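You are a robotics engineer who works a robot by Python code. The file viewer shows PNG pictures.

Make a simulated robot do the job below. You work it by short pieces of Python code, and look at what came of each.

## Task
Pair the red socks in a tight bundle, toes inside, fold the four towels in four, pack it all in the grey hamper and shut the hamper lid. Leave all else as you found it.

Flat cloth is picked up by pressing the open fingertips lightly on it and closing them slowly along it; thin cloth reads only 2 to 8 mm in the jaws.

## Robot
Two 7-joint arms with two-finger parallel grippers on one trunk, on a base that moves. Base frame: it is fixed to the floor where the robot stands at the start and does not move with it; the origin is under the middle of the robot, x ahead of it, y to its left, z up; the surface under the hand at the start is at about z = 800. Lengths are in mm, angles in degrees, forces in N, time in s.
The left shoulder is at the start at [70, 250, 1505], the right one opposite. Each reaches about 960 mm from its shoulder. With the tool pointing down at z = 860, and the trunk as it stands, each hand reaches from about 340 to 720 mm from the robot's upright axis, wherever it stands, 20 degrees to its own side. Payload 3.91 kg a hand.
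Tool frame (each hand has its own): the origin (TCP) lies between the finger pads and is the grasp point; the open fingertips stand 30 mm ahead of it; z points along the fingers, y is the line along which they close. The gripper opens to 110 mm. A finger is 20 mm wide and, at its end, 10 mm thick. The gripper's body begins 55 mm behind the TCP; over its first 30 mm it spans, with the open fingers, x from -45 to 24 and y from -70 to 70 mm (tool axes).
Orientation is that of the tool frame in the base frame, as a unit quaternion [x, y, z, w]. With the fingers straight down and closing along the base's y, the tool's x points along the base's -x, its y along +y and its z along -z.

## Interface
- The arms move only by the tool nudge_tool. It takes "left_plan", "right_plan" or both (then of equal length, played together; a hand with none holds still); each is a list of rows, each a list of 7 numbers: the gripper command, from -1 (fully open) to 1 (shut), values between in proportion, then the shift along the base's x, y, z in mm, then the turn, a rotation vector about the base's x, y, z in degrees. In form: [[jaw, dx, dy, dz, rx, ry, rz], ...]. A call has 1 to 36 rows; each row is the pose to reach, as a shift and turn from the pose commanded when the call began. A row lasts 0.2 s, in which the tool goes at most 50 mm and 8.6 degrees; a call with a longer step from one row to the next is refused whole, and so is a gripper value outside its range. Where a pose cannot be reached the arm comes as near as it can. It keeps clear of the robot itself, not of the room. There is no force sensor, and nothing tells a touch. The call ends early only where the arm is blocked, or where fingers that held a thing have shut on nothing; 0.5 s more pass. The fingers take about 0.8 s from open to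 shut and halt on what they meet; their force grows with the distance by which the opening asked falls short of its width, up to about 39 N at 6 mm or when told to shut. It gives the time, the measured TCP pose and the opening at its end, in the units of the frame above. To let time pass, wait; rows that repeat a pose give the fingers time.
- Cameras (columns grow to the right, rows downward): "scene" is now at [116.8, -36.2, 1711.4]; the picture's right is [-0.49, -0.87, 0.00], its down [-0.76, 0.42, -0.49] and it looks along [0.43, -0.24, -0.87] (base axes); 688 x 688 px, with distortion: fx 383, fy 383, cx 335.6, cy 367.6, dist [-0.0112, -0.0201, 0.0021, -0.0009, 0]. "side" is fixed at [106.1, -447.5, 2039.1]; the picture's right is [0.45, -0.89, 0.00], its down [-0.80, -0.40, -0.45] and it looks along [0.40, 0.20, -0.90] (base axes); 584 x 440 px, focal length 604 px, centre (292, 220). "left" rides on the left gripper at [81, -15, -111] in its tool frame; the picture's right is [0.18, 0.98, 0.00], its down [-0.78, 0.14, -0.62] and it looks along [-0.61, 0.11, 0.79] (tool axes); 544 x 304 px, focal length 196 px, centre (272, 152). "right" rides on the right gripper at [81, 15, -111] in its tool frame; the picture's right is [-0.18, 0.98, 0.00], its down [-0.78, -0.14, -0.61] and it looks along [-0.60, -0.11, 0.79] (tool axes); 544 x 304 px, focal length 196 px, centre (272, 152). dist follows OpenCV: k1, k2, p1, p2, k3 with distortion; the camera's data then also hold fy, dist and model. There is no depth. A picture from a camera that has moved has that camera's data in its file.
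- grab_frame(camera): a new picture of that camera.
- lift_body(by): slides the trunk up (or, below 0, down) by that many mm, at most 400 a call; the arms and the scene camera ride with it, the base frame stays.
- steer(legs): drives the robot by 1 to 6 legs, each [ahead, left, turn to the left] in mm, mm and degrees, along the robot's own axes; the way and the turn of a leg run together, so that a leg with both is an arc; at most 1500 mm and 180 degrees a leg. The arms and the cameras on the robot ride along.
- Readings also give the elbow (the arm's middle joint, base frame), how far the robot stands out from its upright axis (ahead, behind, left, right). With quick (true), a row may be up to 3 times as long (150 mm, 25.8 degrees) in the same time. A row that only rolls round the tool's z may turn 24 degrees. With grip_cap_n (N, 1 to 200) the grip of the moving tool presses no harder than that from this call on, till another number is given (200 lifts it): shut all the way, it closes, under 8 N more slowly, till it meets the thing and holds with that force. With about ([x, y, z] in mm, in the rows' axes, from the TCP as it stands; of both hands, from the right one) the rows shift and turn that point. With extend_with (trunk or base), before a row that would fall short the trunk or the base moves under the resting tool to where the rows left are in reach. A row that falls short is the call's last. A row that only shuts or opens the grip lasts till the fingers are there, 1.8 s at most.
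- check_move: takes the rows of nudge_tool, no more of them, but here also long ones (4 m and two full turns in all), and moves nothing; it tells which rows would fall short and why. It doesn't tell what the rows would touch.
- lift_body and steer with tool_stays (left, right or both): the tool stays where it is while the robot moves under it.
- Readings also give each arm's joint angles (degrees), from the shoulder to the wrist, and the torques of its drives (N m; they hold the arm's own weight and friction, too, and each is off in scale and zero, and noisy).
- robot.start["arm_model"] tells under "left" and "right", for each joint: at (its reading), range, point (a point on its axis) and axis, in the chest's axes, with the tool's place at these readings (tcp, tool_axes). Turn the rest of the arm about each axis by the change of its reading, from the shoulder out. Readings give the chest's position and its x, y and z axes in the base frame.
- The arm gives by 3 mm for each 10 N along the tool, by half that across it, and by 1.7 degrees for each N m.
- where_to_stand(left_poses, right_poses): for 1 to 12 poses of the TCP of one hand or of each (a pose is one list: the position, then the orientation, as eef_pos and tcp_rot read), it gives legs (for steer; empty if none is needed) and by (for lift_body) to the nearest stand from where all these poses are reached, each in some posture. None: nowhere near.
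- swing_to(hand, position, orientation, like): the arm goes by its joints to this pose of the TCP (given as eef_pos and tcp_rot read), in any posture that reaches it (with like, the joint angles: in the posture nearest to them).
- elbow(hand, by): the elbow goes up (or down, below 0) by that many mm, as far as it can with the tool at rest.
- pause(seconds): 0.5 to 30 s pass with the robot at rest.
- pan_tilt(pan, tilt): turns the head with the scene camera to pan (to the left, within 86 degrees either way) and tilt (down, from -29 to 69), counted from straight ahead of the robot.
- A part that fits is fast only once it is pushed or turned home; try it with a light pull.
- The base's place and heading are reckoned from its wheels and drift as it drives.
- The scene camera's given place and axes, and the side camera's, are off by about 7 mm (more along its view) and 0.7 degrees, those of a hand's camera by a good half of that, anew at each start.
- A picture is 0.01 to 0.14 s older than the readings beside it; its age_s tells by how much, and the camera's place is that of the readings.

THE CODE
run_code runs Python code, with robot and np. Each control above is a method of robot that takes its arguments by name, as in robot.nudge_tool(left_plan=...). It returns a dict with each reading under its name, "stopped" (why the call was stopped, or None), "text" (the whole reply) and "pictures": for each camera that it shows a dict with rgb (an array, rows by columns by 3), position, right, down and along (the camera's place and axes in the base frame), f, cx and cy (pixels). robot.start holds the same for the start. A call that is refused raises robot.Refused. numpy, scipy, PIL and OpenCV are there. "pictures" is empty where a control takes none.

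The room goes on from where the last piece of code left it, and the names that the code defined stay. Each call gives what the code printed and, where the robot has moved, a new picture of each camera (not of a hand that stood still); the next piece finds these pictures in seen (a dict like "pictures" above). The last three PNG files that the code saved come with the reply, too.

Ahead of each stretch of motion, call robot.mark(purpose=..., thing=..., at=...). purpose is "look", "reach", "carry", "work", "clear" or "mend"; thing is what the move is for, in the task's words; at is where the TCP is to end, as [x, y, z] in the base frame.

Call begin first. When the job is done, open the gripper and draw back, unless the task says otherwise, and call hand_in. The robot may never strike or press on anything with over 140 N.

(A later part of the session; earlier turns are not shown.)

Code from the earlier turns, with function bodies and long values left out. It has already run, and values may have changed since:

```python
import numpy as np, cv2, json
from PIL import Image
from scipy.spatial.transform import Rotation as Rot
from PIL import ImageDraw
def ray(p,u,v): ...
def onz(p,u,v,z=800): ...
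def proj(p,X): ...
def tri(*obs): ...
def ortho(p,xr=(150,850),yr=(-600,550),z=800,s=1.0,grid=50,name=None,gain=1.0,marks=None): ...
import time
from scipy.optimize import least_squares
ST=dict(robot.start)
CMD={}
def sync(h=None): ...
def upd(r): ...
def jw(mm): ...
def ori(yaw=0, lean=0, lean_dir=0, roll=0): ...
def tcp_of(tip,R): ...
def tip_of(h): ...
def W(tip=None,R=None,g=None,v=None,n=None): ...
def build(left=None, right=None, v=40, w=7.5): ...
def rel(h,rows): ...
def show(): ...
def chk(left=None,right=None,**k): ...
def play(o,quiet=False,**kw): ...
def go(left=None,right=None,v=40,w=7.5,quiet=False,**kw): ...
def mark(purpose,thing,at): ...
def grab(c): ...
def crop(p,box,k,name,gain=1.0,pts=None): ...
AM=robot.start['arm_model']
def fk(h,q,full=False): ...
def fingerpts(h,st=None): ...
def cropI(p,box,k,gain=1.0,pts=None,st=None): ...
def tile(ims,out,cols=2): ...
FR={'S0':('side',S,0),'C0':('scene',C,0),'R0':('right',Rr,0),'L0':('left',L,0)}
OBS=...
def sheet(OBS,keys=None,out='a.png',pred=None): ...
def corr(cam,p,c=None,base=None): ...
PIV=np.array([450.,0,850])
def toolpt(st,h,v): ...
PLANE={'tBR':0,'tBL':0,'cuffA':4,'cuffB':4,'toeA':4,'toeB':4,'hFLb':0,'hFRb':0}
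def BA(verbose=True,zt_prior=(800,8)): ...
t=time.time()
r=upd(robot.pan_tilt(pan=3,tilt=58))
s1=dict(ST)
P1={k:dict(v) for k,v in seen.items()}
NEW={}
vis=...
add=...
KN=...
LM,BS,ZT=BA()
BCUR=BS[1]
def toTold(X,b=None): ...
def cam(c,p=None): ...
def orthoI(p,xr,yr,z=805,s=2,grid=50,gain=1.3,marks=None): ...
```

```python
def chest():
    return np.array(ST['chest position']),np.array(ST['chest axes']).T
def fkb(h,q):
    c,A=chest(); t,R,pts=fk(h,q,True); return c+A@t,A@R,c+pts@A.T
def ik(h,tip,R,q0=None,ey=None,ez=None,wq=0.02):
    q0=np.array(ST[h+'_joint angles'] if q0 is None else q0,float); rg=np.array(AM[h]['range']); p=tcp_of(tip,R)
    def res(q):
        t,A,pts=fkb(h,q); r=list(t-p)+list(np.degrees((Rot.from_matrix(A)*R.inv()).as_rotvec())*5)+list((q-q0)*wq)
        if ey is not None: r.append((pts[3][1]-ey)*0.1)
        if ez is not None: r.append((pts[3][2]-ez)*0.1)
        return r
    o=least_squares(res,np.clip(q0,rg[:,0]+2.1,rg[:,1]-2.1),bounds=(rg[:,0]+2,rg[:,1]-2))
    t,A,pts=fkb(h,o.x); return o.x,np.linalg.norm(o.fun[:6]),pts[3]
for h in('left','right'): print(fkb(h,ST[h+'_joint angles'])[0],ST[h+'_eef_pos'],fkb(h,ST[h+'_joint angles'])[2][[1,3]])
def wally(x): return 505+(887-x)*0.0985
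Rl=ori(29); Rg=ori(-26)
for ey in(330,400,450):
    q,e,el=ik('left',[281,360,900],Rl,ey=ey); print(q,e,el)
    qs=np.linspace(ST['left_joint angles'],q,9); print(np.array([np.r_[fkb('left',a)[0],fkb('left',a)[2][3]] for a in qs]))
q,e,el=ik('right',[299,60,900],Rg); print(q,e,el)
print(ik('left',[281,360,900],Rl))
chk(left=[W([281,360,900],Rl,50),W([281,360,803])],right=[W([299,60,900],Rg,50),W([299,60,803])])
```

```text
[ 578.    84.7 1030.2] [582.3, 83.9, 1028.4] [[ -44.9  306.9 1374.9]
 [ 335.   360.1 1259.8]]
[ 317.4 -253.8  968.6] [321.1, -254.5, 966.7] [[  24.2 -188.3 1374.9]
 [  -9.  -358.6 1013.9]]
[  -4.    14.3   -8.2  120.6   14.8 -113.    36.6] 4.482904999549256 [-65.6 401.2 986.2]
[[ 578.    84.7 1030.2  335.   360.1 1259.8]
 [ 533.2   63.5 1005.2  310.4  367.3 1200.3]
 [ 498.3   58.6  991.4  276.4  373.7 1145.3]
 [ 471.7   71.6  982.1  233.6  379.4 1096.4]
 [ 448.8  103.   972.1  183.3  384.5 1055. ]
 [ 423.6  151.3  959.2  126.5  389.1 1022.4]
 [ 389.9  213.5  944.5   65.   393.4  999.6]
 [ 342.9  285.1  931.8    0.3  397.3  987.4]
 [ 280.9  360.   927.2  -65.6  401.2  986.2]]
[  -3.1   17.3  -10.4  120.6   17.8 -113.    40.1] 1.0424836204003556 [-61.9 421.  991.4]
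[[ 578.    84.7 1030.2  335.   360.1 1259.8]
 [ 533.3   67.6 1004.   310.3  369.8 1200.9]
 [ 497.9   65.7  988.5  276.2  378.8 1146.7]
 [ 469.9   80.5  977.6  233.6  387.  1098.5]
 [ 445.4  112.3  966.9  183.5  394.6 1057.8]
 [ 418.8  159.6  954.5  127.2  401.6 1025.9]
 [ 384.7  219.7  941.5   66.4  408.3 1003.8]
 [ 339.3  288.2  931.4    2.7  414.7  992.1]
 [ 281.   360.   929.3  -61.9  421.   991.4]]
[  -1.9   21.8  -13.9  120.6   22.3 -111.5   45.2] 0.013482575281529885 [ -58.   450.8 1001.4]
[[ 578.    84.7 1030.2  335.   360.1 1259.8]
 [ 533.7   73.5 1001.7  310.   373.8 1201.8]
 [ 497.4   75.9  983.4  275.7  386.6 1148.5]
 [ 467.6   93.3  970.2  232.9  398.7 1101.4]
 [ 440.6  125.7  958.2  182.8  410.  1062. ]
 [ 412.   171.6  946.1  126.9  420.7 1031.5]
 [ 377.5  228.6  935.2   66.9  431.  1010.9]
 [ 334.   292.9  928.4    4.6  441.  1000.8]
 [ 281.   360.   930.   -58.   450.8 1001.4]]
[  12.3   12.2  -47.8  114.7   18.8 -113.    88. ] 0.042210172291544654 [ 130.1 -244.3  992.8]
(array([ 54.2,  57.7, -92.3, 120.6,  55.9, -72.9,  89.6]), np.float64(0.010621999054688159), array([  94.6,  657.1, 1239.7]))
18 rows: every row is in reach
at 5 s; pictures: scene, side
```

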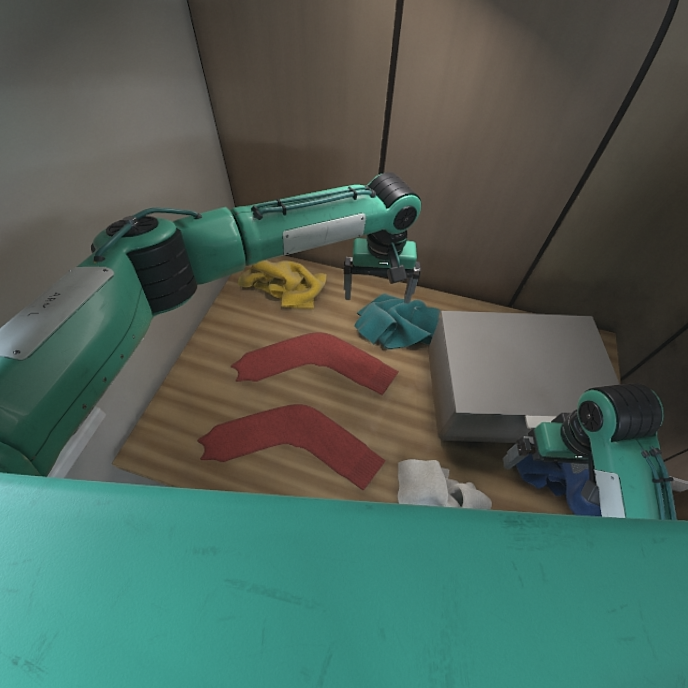

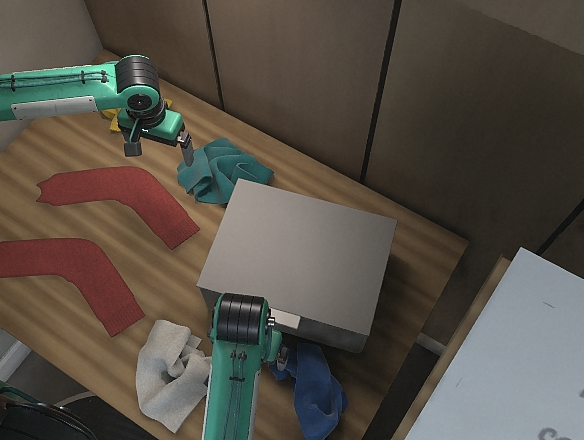

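```python
def swing(h,tip,R,like):
    r=robot.swing_to(hand=h,position=tcp_of(tip,R).tolist(),orientation=R.as_quat().tolist(),like=[float(a) for a in like]); upd(r); CMD[h]=(tcp_of(tip,R),R)
    print(r['stopped']); show()
    if r['stopped']: sync(h)
    return r['stopped'] is None
def arc_ok(o,verbose=True):
    # rough prediction of the elbows along planned rows
    for h,rows in o.items():
        q=np.array(ST[h+'_joint angles'],float); E=[]
        for p,R,g in rows[::2]+[rows[-1]]:
            q,e,el=ik(h,p+30*R.apply([0,0,1]),R,q); E.append(np.r_[el,e,q[5],q[6]])
        E=np.array(E)
        if verbose: print(h,'elbow end',E[-1,:3],'wall gap %.0f'%np.min(wally(E[:,0])-E[:,1]),'min z %.0f'%E[:,2].min(),'ik err %.1f'%E[:,3].max(),'q6',E[:,4].min().round(),'q7',E[:,5].min().round(),E[:,5].max().round())
q,e,el=ik('left',[285,355,875],Rl,ey=410); print(q,e,el)
mark('reach','red socks',[281,360,845])
if swing('left',[285,355,875],Rl,q):
    o=build(left=[W([284,356,868],Rl,90),W([282,358,850],Rl,60),W([281,360,825],Rl,50)],right=[W([315,-100,920],ori(-10),90),W([302,40,880],Rg,60),W([299,60,825],Rg,50)])
    arc_ok(o); play(o)
```

```text
[  -3.8   15.9  -11.   117.4   15.7 -109.7   38.9] 0.012650644961576338 [-65.5 410.9 988.7]
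None
left tip [285.  354.4 875.4] err [ 0.  -0.5  0.4] w 110.0 elb [-68.0, 410.1, 989.0] q [-4.2, 15.8, -10.8, 117.9, 15.8, -109.6, 38.6]
right tip [ 321.1 -253.7  937. ] err [-0.1  0.7  0.3] w 110.0 elb [-6.9, -357.9, 1014.0] q [-11.7, 23.9, 6.1, 128.6, 27.6, -115.3, 11.4]
left elbow end [-81.9 409.  988.9] wall gap 189 min z 988 ik err 0.0 q6 -110.0 q7 37.0 39.0
right elbow end [  82.2 -233.7  981.9] wall gap 818 min z 982 ik err 0.0 q6 -113.0 q7 26.0 80.0
rows 10 t 12.7 wall 2
left tip [280.9 360.4 825.1] err [-0.2  0.4  0.1] w 49.9 elb [-83.9, 408.9, 990.0] q [-6.7, 16.0, -11.2, 112.1, 14.6, -101.6, 37.3]
right tip [297.6  61.1 825.9] err [-1.4  1.1  0.9] w 49.9 elb [57.1, -214.2, 977.1] q [1.9, 6.1, -39.8, 106.6, 6.0, -104.0, 74.9]
at 13 s; pictures: scene, right, left, side
```

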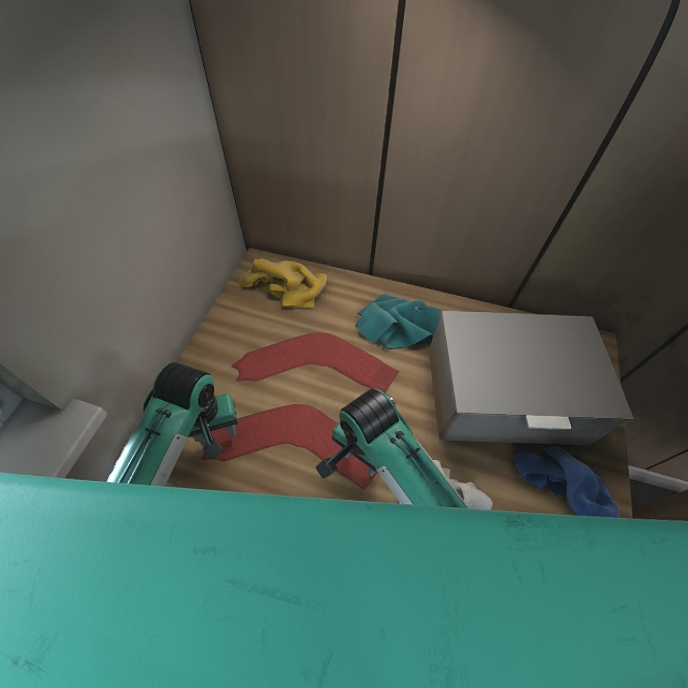

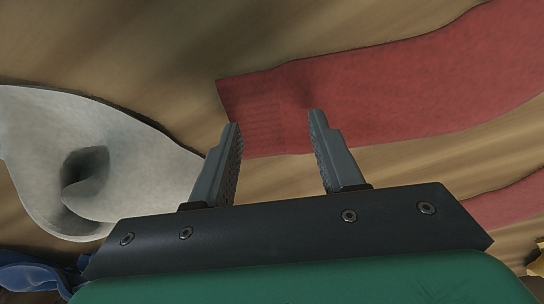

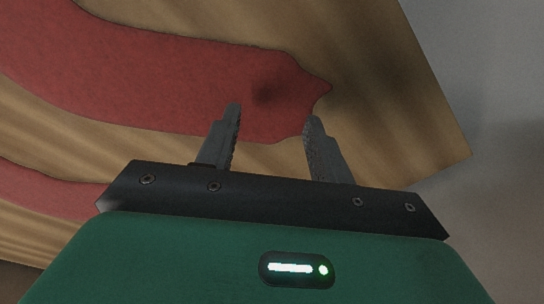

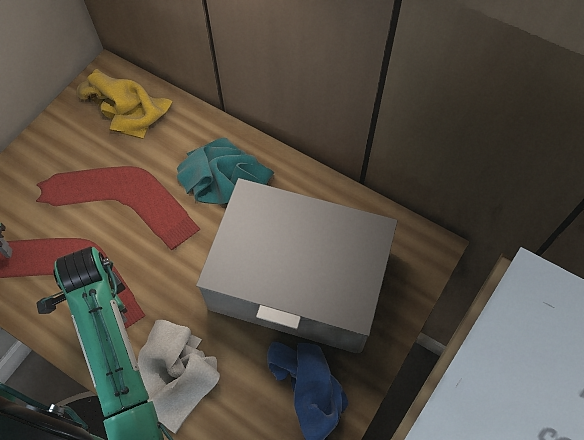

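```python
P2={k:dict(v) for k,v in seen.items()}; s2=dict(ST); s2['stand']=1
def foot(h,z=804):
    return [np.r_[p[:2],z] for p in fingerpts(h)]
tile([orthoI(cam('left',P2['left']),(200,380),(270,450),804,3.8,25,marks=foot('left')),orthoI(cam('right',P2['right']),(210,390),(-20,160),804,3.8,25,marks=foot('right')),
cropI(P2['left'],(190,70,360,170),4,1.8,proj(cam('left',P2['left']),fingerpts('left'))),cropI(P2['right'],(190,70,360,170),4,1.5,proj(cam('right',P2['right']),fingerpts('right')))],'a.png')
Cs=cam('scene',P2['scene'])
for uv in[(73,398),(105,412),(63,408),(20,400),(0,365),(55,475)]:
    o_,d=ray(Cs,*uv); n=np.array([0.0985,1,0]); t=(505+887*0.0985-n@o_)/(n@d); print(uv,o_+t*d)
print(tri((Cs,105,412),(cam('side',P2['side']),0,300)))
print(Cs['position'])
```

```text
(73, 398) [ 244.4  568.3 1003. ]
(105, 412) [261.3 566.6 911.3]
(63, 408) [ 221.9  570.5 1008. ]
(20, 400) [ 195.   573.2 1088.9]
(0, 365) [ 217.2  571.  1153.3]
(55, 475) [126.4 579.9 928.3]
(array([ 114.4,   29. , 1460. ]), [120.3, 120.3])
[  41.7   66.3 1595.5]
at 13 s; pictures: a.png
```

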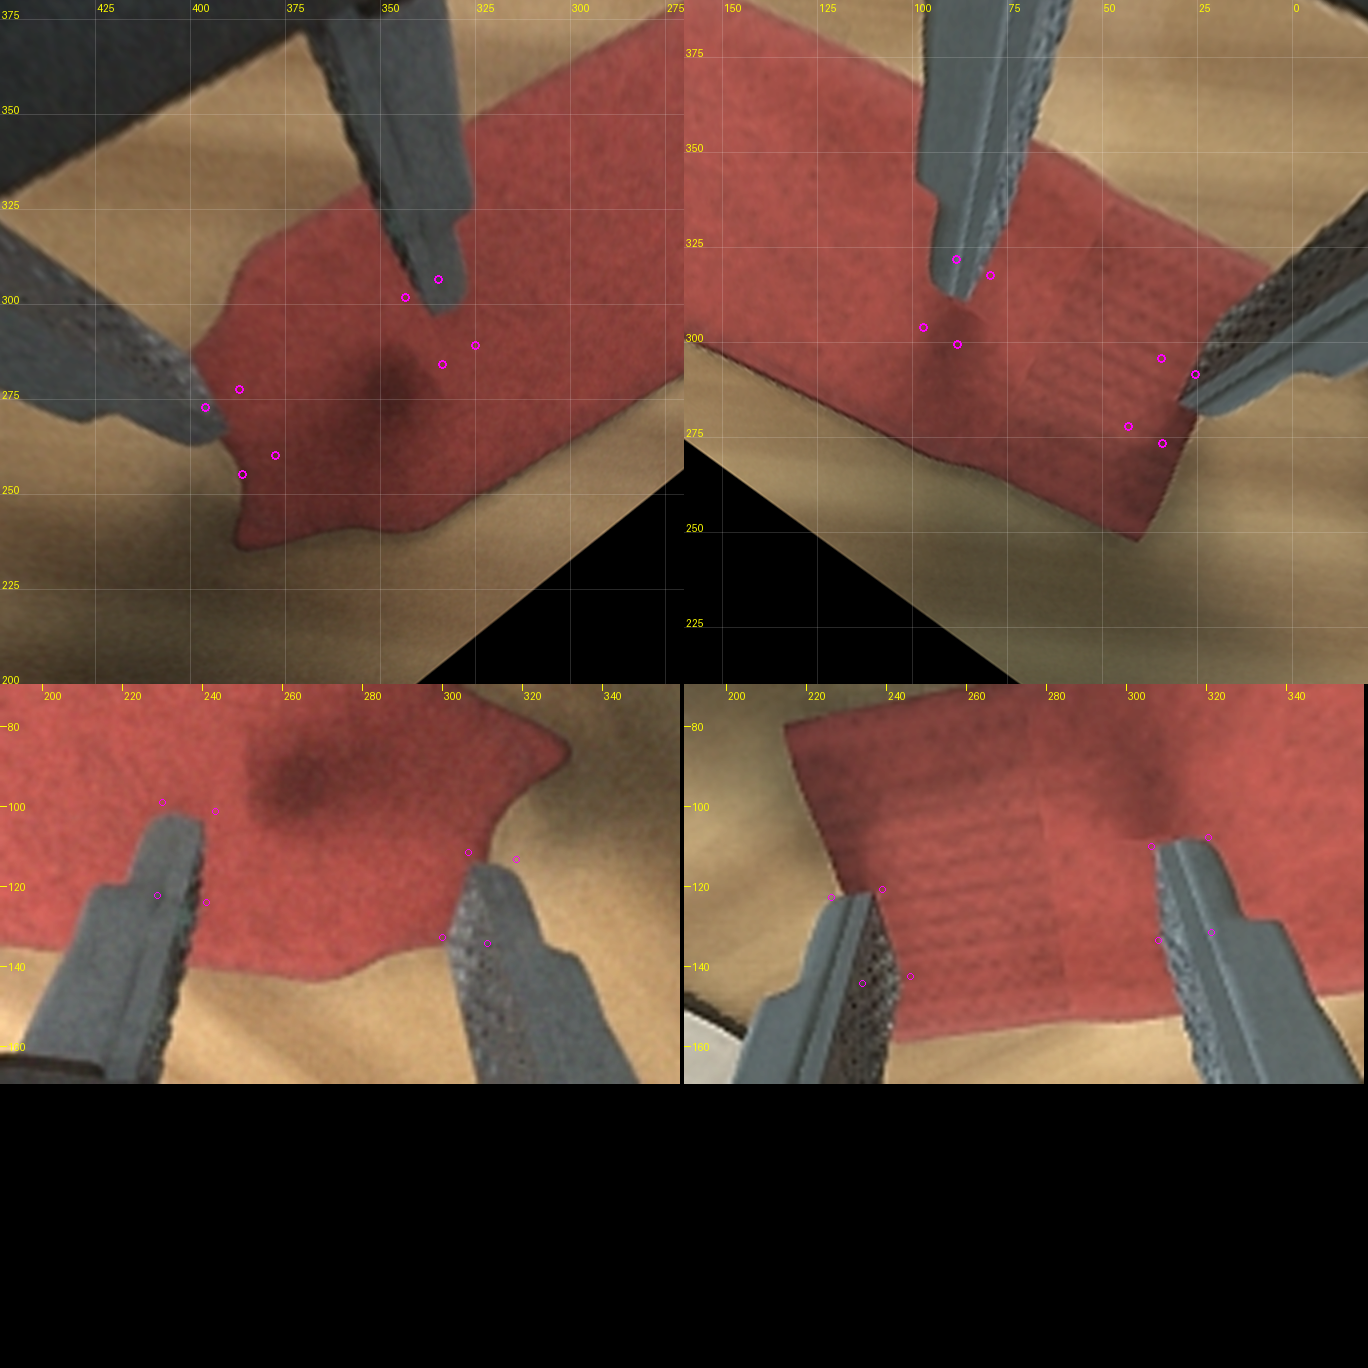

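```python
def fz(h,st0=None):
    # force estimate at the tool from change of joint torques since a free-air reading
    q=np.array(ST[h+'_joint angles'],float); J=[]
    for i in range(7):
        d=np.zeros(7); d[i]=0.1; J.append((fkb(h,q+d)[0]-fkb(h,q-d)[0])/np.radians(0.2)/1000)
    dt=np.array(ST[h+'_joint torques'])-np.array(st0[h+'_joint torques'])
    return -np.linalg.lstsq(np.array(J),dt,rcond=None)[0]
free=dict(ST)
mark('reach','red socks',[283,356,830])
go(left=[W([283,356,812],v=12),W([283,356,800],v=7)],right=[W([299,60,812],v=12),W([299,60,800],v=7)])
print(fz('left',free),fz('right',free))
```

```text
rows 3 t 13.6 wall 2
left tip [282.3 356.4 799.8] err [-0.8  0.4 -0.2] w 49.9 elb [-84.9, 404.0, 989.1] q [-6.9, 15.4, -12.1, 108.4, 13.6, -97.8, 37.0]
right tip [297.1  60.5 804.2] err [-1.9  0.5  4.2] w 49.9 elb [53.1, -216.0, 977.0] q [1.3, 6.2, -39.8, 103.7, 5.6, -100.5, 74.6]
[-0.8  1.8  1.1] [-1.3 -3.6  8.1]
at 14 s; pictures: scene, right, left, side
```

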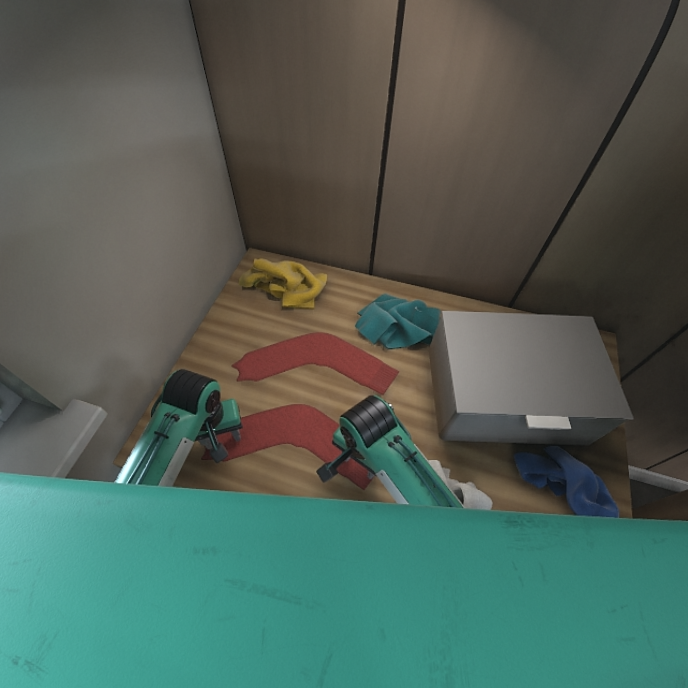

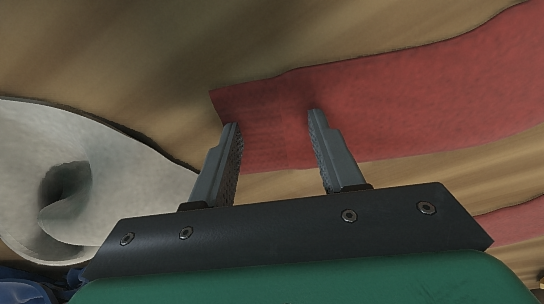

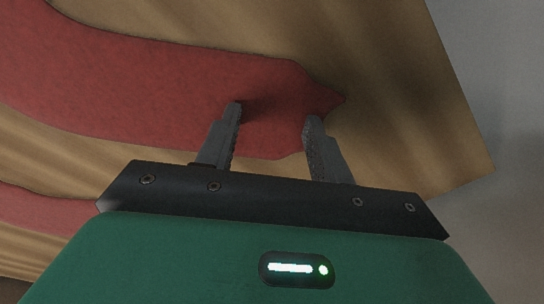

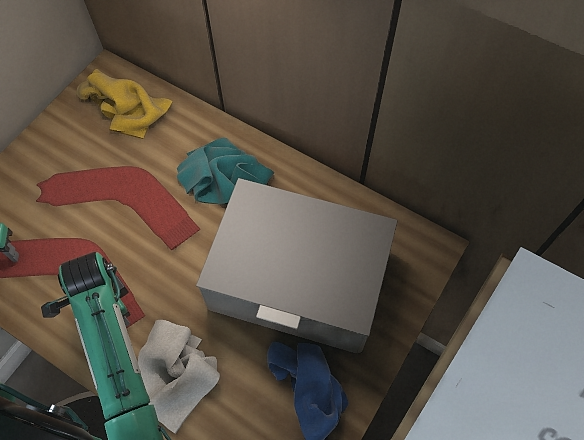

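```python
go(left=[W([283,356,796],n=1)],right=[W([299,60,801.5],n=1)])
print(fz('left',free),fz('right',free))
```

```text
rows 1 t 14.1 wall 2
left tip [283.  356.5 797.9] err [-0.1  0.5  1.9] w 49.9 elb [-84.9, 404.0, 989.1] q [-6.8, 15.3, -12.2, 108.0, 13.5, -97.5, 36.9]
right tip [297.1  60.5 804.3] err [-1.9  0.5  2.8] w 49.9 elb [53.0, -215.0, 977.1] q [1.3, 6.2, -39.8, 103.7, 5.6, -100.6, 74.6]
[-3.2  2.1  6.2] [-1.2 -3.3  6.1]
at 14 s; pictures: scene, side
```

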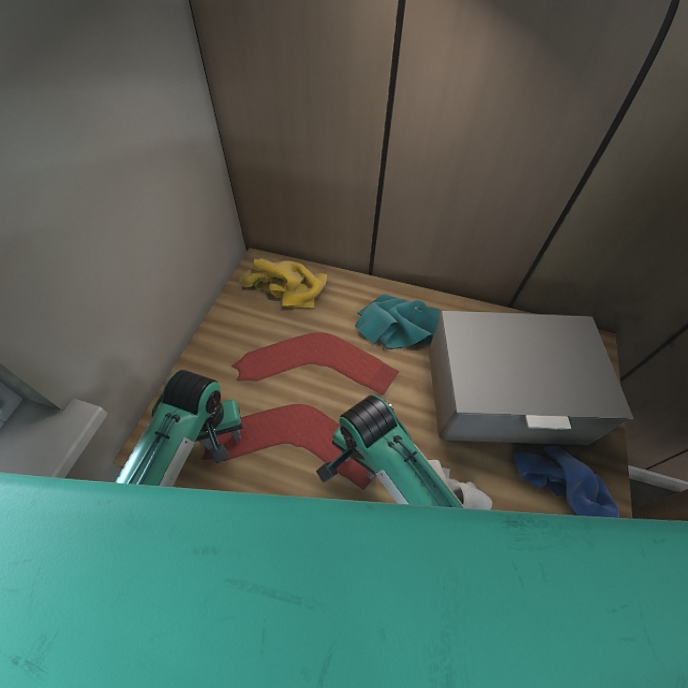

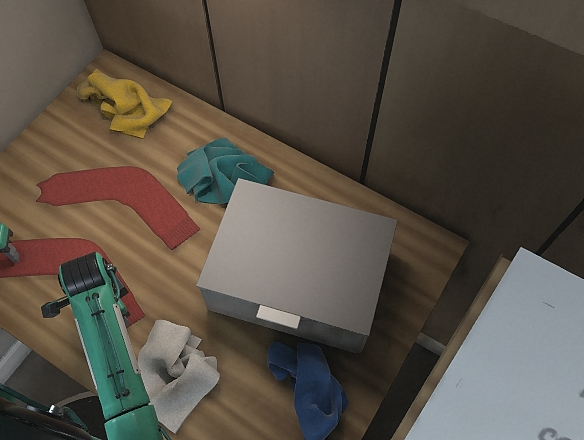

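```python
def tipc(h): return CMD[h][0]+30*CMD[h][1].apply([0,0,1])
def pinch_rows(h,shift,g0,steps=None,dz=0):
    p,R=CMD[h]; steps=steps or [g for g in np.linspace(g0,16,max(2,int(round((g0-16)/8.5))+1))[1:]]+[0,0]
    return [(p+np.array(shift)*min(1,(g0-g)/(g0-6))+[0,0,dz*(g==0)],R,jw(g)) for g in steps]
uL=np.array([-.485,.875,0]); uR=np.array([.44,.9,0])
mark('work','red socks',[293,338,826])
play({'left':pinch_rows('left',-20*uL,50),'right':pinch_rows('right',20*uR,50)})
print(fz('left',free),fz('right',free))
```

```text
rows 6 t 15.5 wall 4
left tip [293.1 338.9 798. ] err [0.4 0.3 2. ] w 4.3 elb [-73.1, 392.9, 985.1] q [-5.3, 13.7, -14.0, 107.1, 11.7, -98.2, 38.1]
right tip [306.2  78.4 804.6] err [-1.5  0.6  3.1] w 4.0 elb [65.9, -198.9, 976.0] q [3.5, 4.2, -40.7, 100.8, 5.5, -101.0, 75.6]
[-1.9  3.9  2.9] [-4.1 -5.6  6.9]
at 16 s; pictures: scene, right, left, side
```

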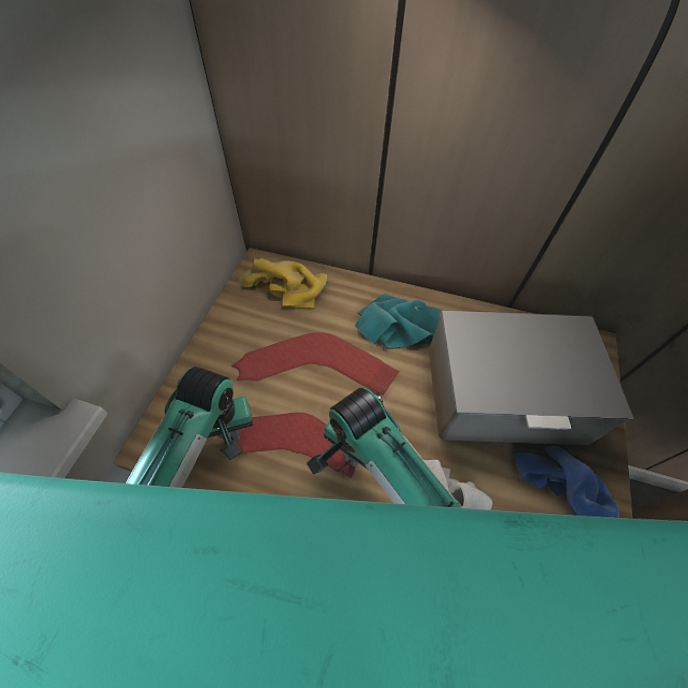

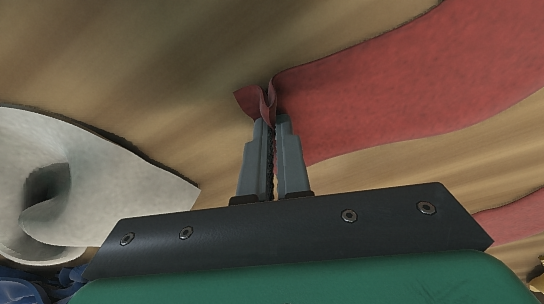

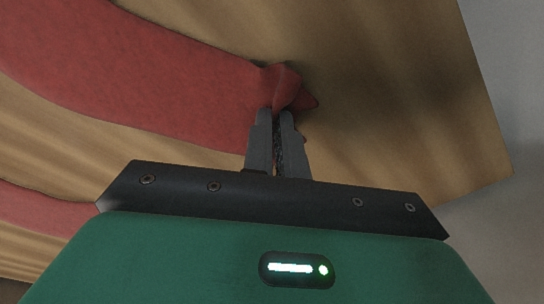

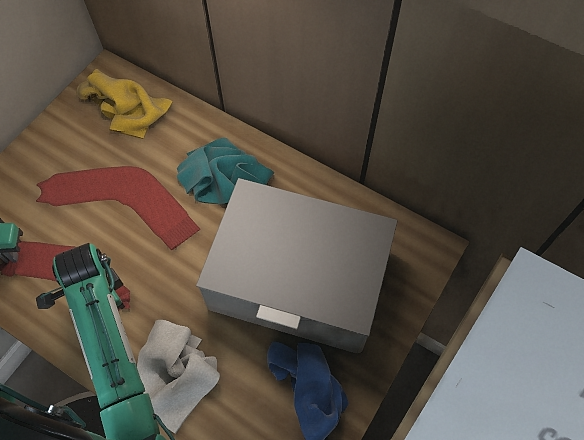

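```python
mark('carry','red socks',[530,328,910])
o=build(left=[W([305,333,850],ori(26),v=25),W([420,330,895],ori(24)),W([528,328,885],ori(24),v=30)],right=[W([320,84,856],ori(-22),v=25),W([445,86,901],ori(-16)),W([560,88,891],ori(-12),v=30)])
arc_ok(o); play(o)
```

```text
left elbow end [ 165.7  372.1 1041.5] wall gap 196 min z 984 ik err 0.0 q6 -111.0 q7 32.0 38.0
right elbow end [ 270.1 -138.2 1065.2] wall gap 704 min z 978 ik err 0.0 q6 -111.0 q7 51.0 74.0
rows 10 t 18.1 wall 9
left tip [527.7 328.1 885.6] err [-0.2  0.1  0.6] w 4.3 elb [162.9, 371.9, 1038.9] q [29.8, 5.9, -17.3, 76.8, 13.7, -103.8, 31.8]
right tip [557.6  88.7 892. ] err [-2.3  0.8  1. ] w 3.7 elb [265.9, -138.9, 1060.0] q [35.6, -0.8, -32.3, 70.6, 17.8, -101.5, 51.4]
at 18 s; pictures: scene, right, left, side
```

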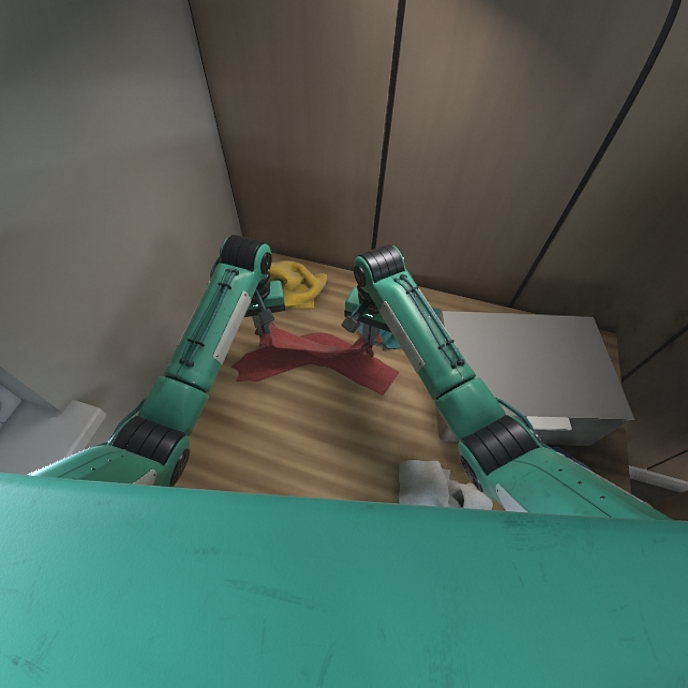

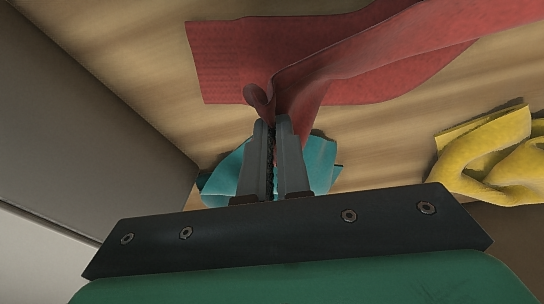

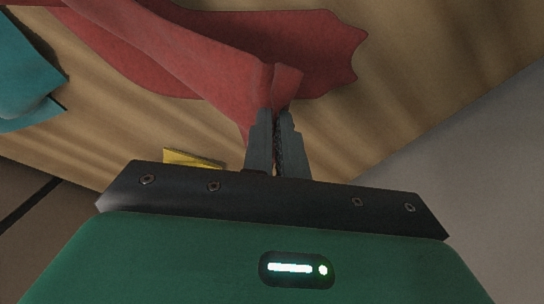

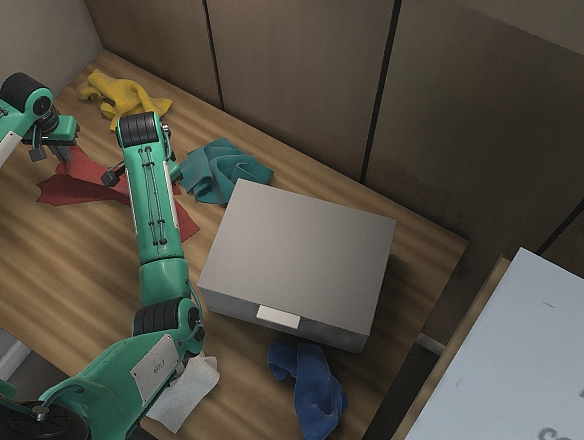

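```python
tile([cropI(seen['scene'],(215,295,415,410),6,1.6),cropI(seen['side'],(20,130,220,255),6,1.4)],'a.png',1)
tile([cropI(seen['left'],(0,0,400,170),3,1.7),cropI(seen['right'],(144,0,544,170),3,1.5)],'b.png',1)
```

```text
at 18 s; pictures: a.png, b.png
```

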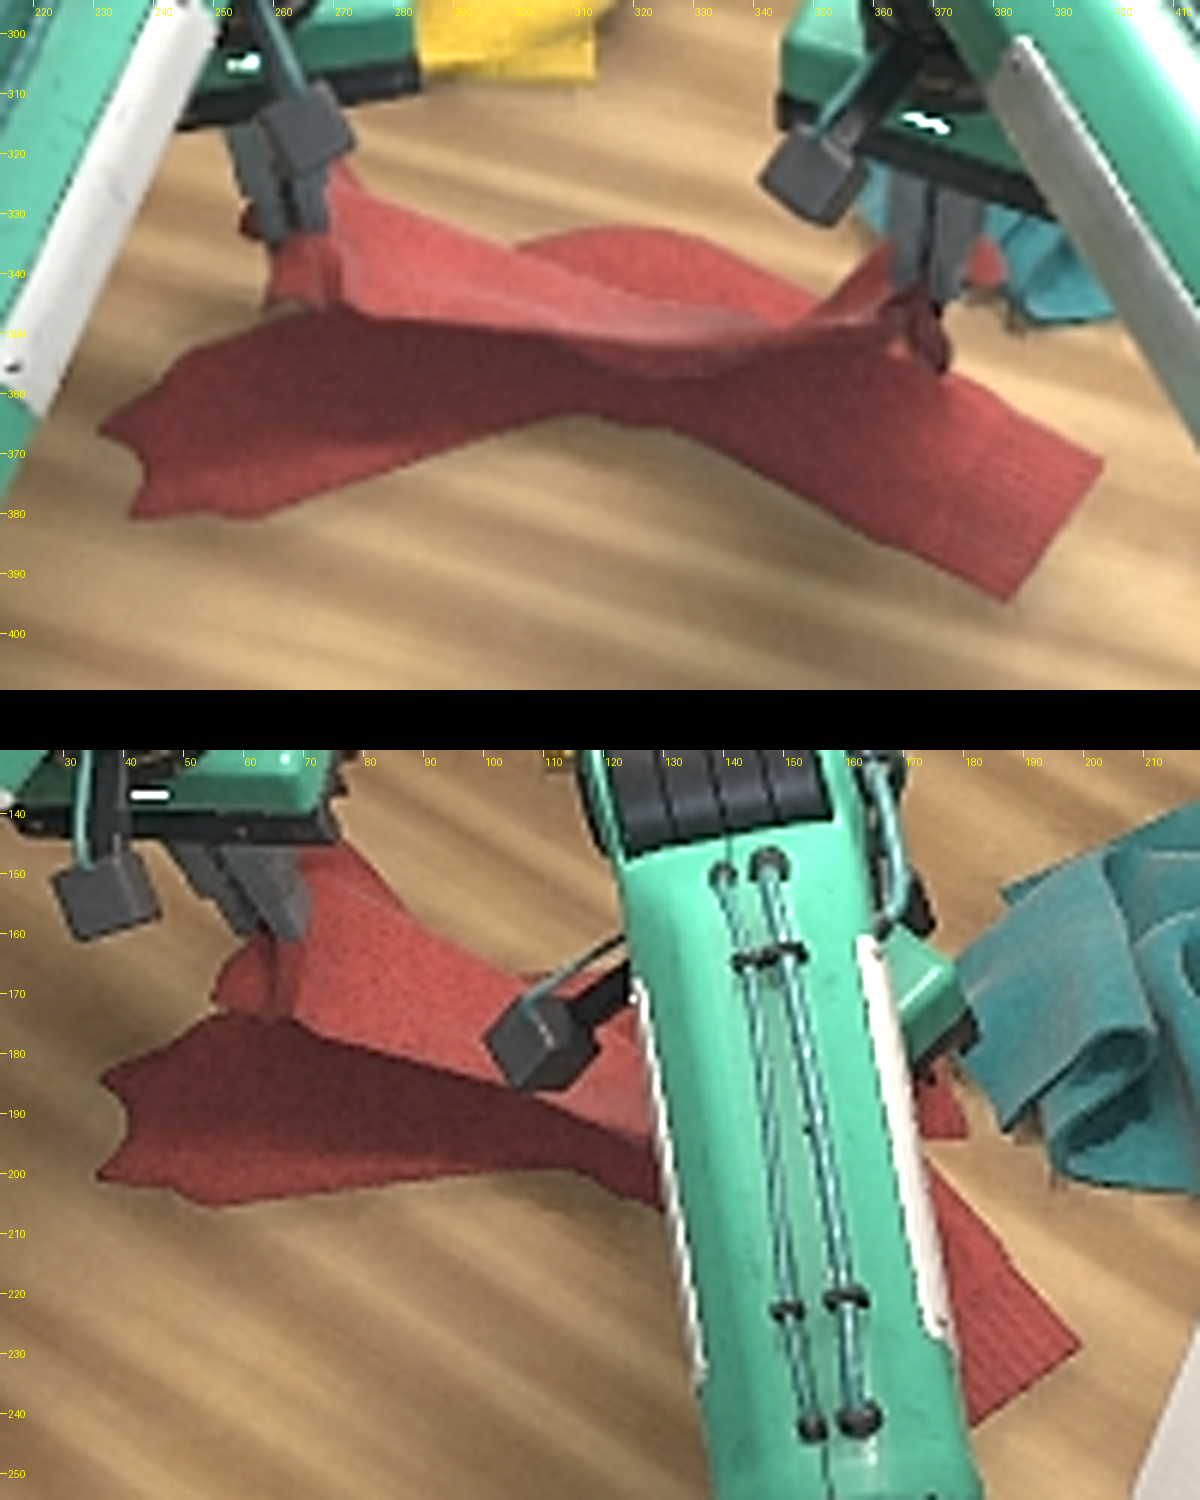

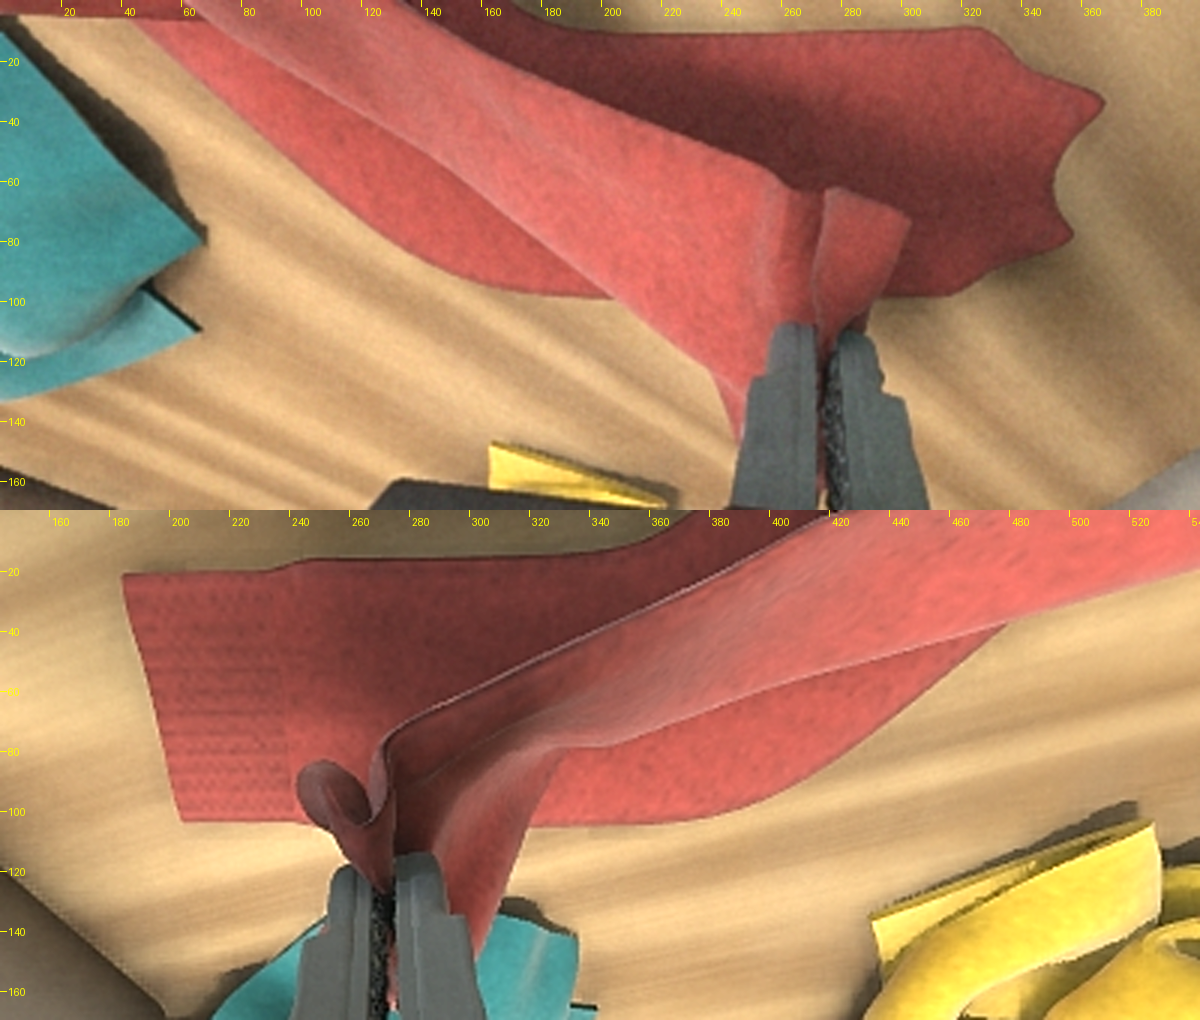

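```python
Cs=cam('scene',seen['scene']); Lc=cam('left',seen['left']); Rc=cam('right',seen['right']); Ss=cam('side',seen['side'])
for z in(806,820,835,850,865,880): print(z,onz(Cs,326,357,z),onz(Cs,326,352,z),onz(Cs,326,345,z),onz(Cs,300,350,z),onz(Ss,115,191,z))
```

```text
806 [544.3 187.5 806. ] [558.7 190.7 806. ] [579.3 195.2 806. ] [551.  255.1 806. ] [538.4 230.6 806. ]
820 [535.4 185.3 820. ] [549.6 188.5 820. ] [569.8 192.9 820. ] [542.  251.8 820. ] [533.5 222.8 820. ]
835 [525.9 183.  835. ] [539.8 186.1 835. ] [559.7 190.5 835. ] [532.4 248.2 835. ] [528.3 214.5 835. ]
850 [516.4 180.7 850. ] [530.  183.7 850. ] [549.5 188.1 850. ] [522.8 244.6 850. ] [523.  206.2 850. ]
865 [506.9 178.4 865. ] [520.2 181.4 865. ] [539.3 185.6 865. ] [513.2 241.  865. ] [517.8 197.8 865. ]
880 [497.4 176.1 880. ] [510.5 179.  880. ] [529.2 183.2 880. ] [503.5 237.5 880. ] [512.6 189.5 880. ]
at 18 s; pictures: none, as the robot has not moved
```

```python
mark('carry','red socks',[492,334,834])
o=build(left=[W([555,332,905],v=20),W([562,334,880],v=18),W([535,334,838],ori(29),v=22),W([494,334,807],ori(33),v=22)],right=[W([587,92,911],v=20),W([594,90,886],v=18),W([568,84,844],ori(-17),v=22),W([528,76,812],ori(-21),v=22)])
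arc_ok(o); play(o)
print(fz('left',free),fz('right',free))
```

```text
left elbow end [ 125.   365.  1016.1] wall gap 203 min z 1016 ik err 0.0 q6 -104.0 q7 30.0 38.0
right elbow end [ 229.6 -143.6 1034.2] wall gap 687 min z 1034 ik err 0.0 q6 -101.0 q7 48.0 58.0
rows 8 t 20.4 wall 15
left tip [493.6 334.3 807.1] err [-0.4  0.3  0.1] w 4.3 elb [121.0, 363.0, 1014.9] q [22.8, 5.5, -15.3, 74.4, 10.8, -95.0, 38.2]
right tip [525.8  76.1 813.6] err [-2.3  0.2  1.6] w 3.7 elb [228.0, -149.1, 1031.9] q [28.7, -0.1, -32.6, 68.8, 14.5, -93.3, 59.2]
[-19.7   3.3  -0.8] [-16.9  -5.5  -1.4]
at 20 s; pictures: scene, right, left, side
```

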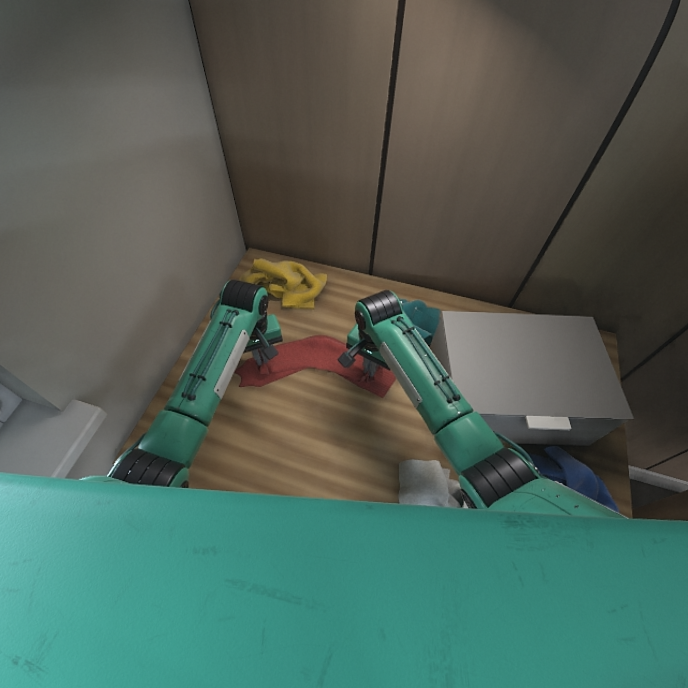

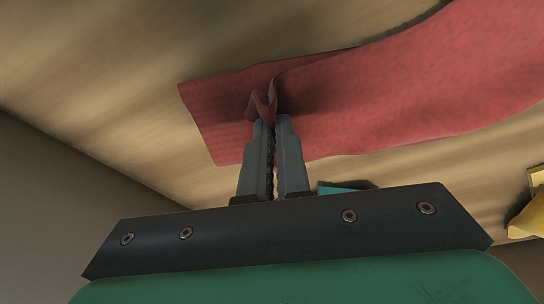

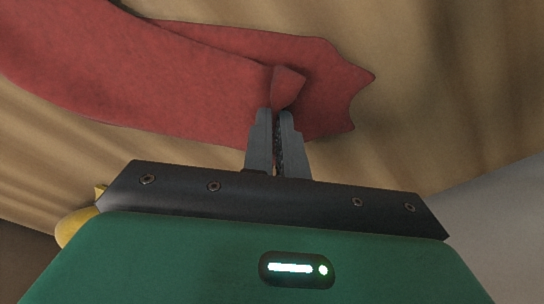

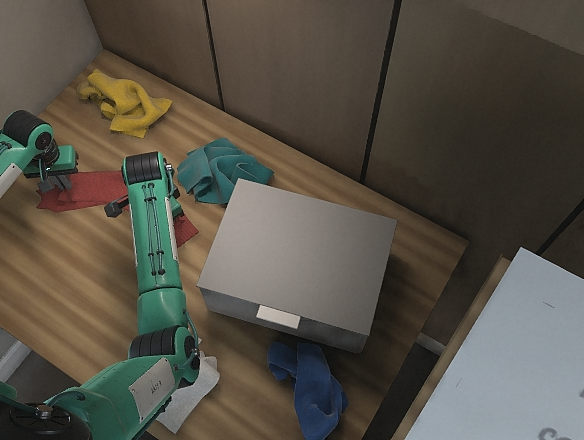

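```python
def maps(cs,xr,yr,z=805,s=2,grid=25,cols=2,out='a.png',marks=None,gain=1.4,src=None):
    src=src or {}
    tile([orthoI(cam(c,src.get(c)),xr,yr,z,s,grid,gain,marks) for c in cs],out,cols)
maps(['scene','left','right'],(400,640),(-20,440),806,2.2,cols=1,marks=foot('left')+foot('right'))
```

```text
at 21 s; pictures: a.png
```

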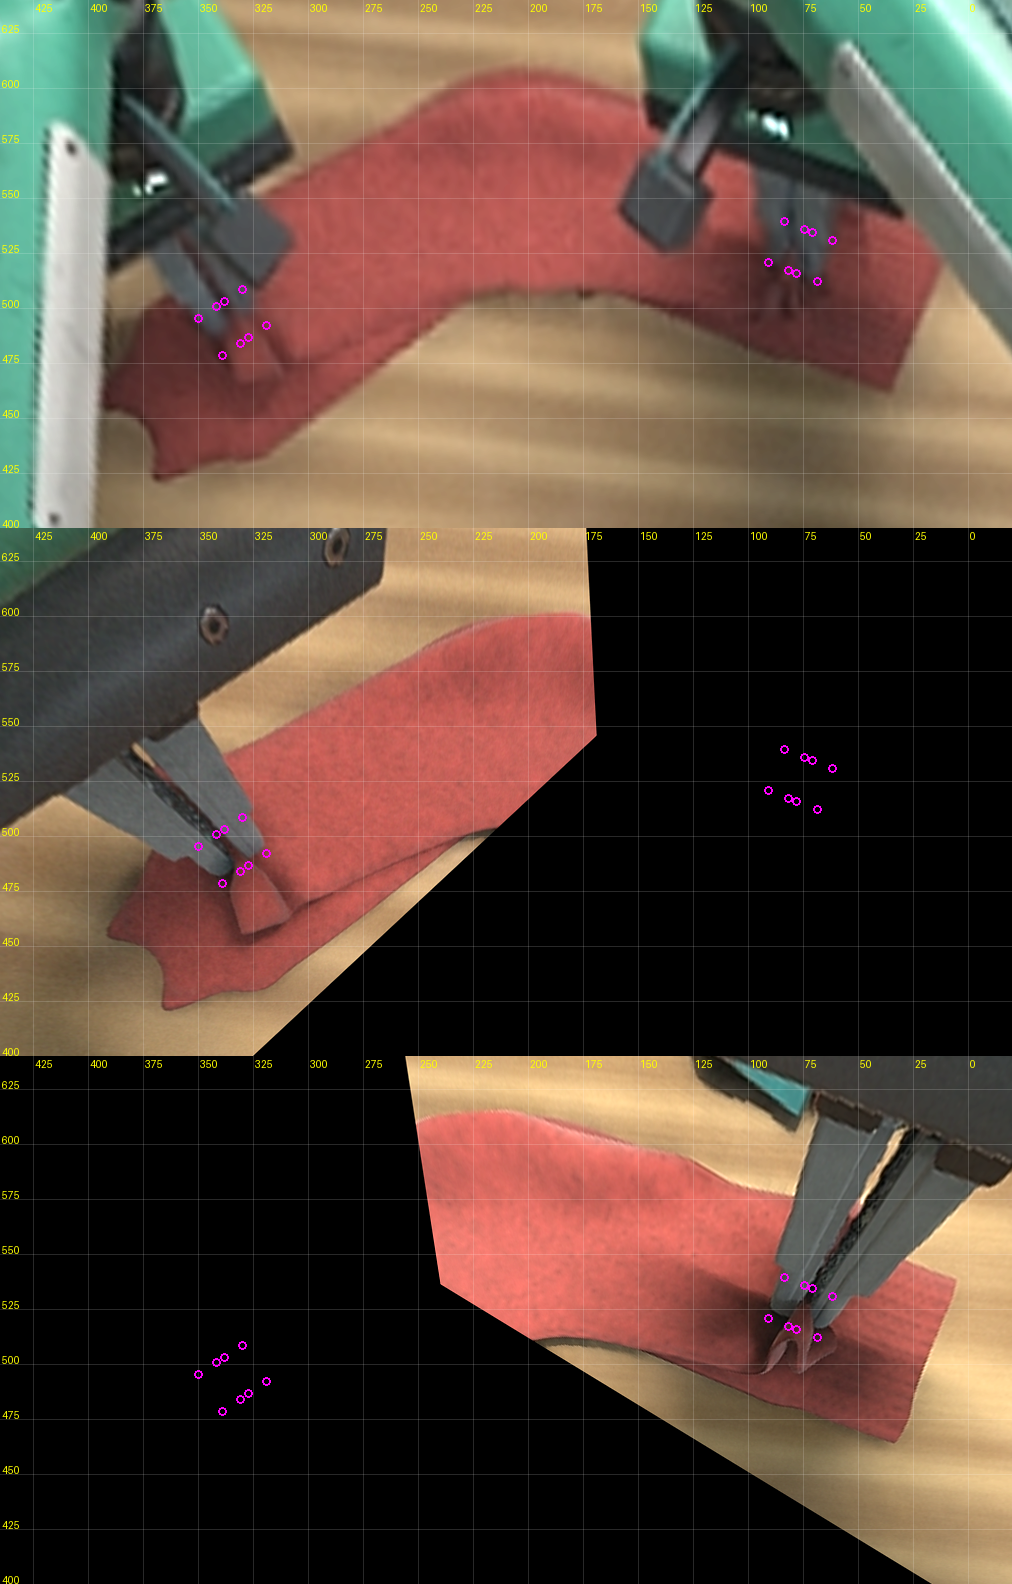

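```python
uL=np.array([-.56,.83,0]); uR=np.array([.36,.93,0])
mark('carry','red socks',[479,329,831])
a=np.array([479,329,801.5]); b=np.array([517,79,807.5])
go(left=[W([481,330,806],n=1.5),W(a,n=1)],right=[W([518,79,812],n=1.5),W(b,n=1)])
mark('clear','red socks',[465,350,870])
def open_rows(h,shift,g1,n=5,g0=4):
    p,R=CMD[h]; return [(p+np.array(shift)*(k/n),R,jw(g0+(g1-g0)*k/n if k>1 else max(14,g0+(g1-g0)/n))) for k in range(1,n+1)]
o={'left':open_rows('left',20*uL,50),'right':open_rows('right',-20*uR,50)}
for h,d in(('left',[0,0,1]),('right',[0,0,1])):
    p,R,g=o[h][-1]; o[h]+=[(p+[0,0,8],R,g),(p+[0,0,28],R,g),(p+[0,0,45],R,g)]
play(o)
maps(['scene','left','right'],(400,640),(-20,440),806,2.2,cols=1,marks=foot('left')+foot('right'))
```

```text
rows 3 t 21.6 wall 5
left tip [479.5 329.3 801.7] err [0.6 0.3 0.2] w 4.3 elb [108.3, 361.8, 1009.2] q [20.6, 5.6, -15.5, 76.8, 10.5, -95.3, 38.7]
right tip [515.8  80.  809.6] err [-1.2  1.1  2.1] w 3.7 elb [220.0, -148.9, 1028.1] q [27.5, -0.2, -33.0, 70.0, 14.0, -93.4, 59.8]
rows 8 t 23.9 wall 9
left tip [468.3 345.9 846.1] err [ 0.6  0.4 -0.4] w 50.2 elb [101.0, 379.0, 1009.0] q [20.1, 8.1, -14.5, 84.8, 12.7, -102.3, 39.0]
right tip [508.5  60.7 854.1] err [-1.3  0.5  1.6] w 49.6 elb [217.0, -165.9, 1024.1] q [26.4, 2.1, -31.6, 79.5, 15.1, -101.1, 59.9]
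at 24 s; pictures: scene, right, left, side, a.png
```

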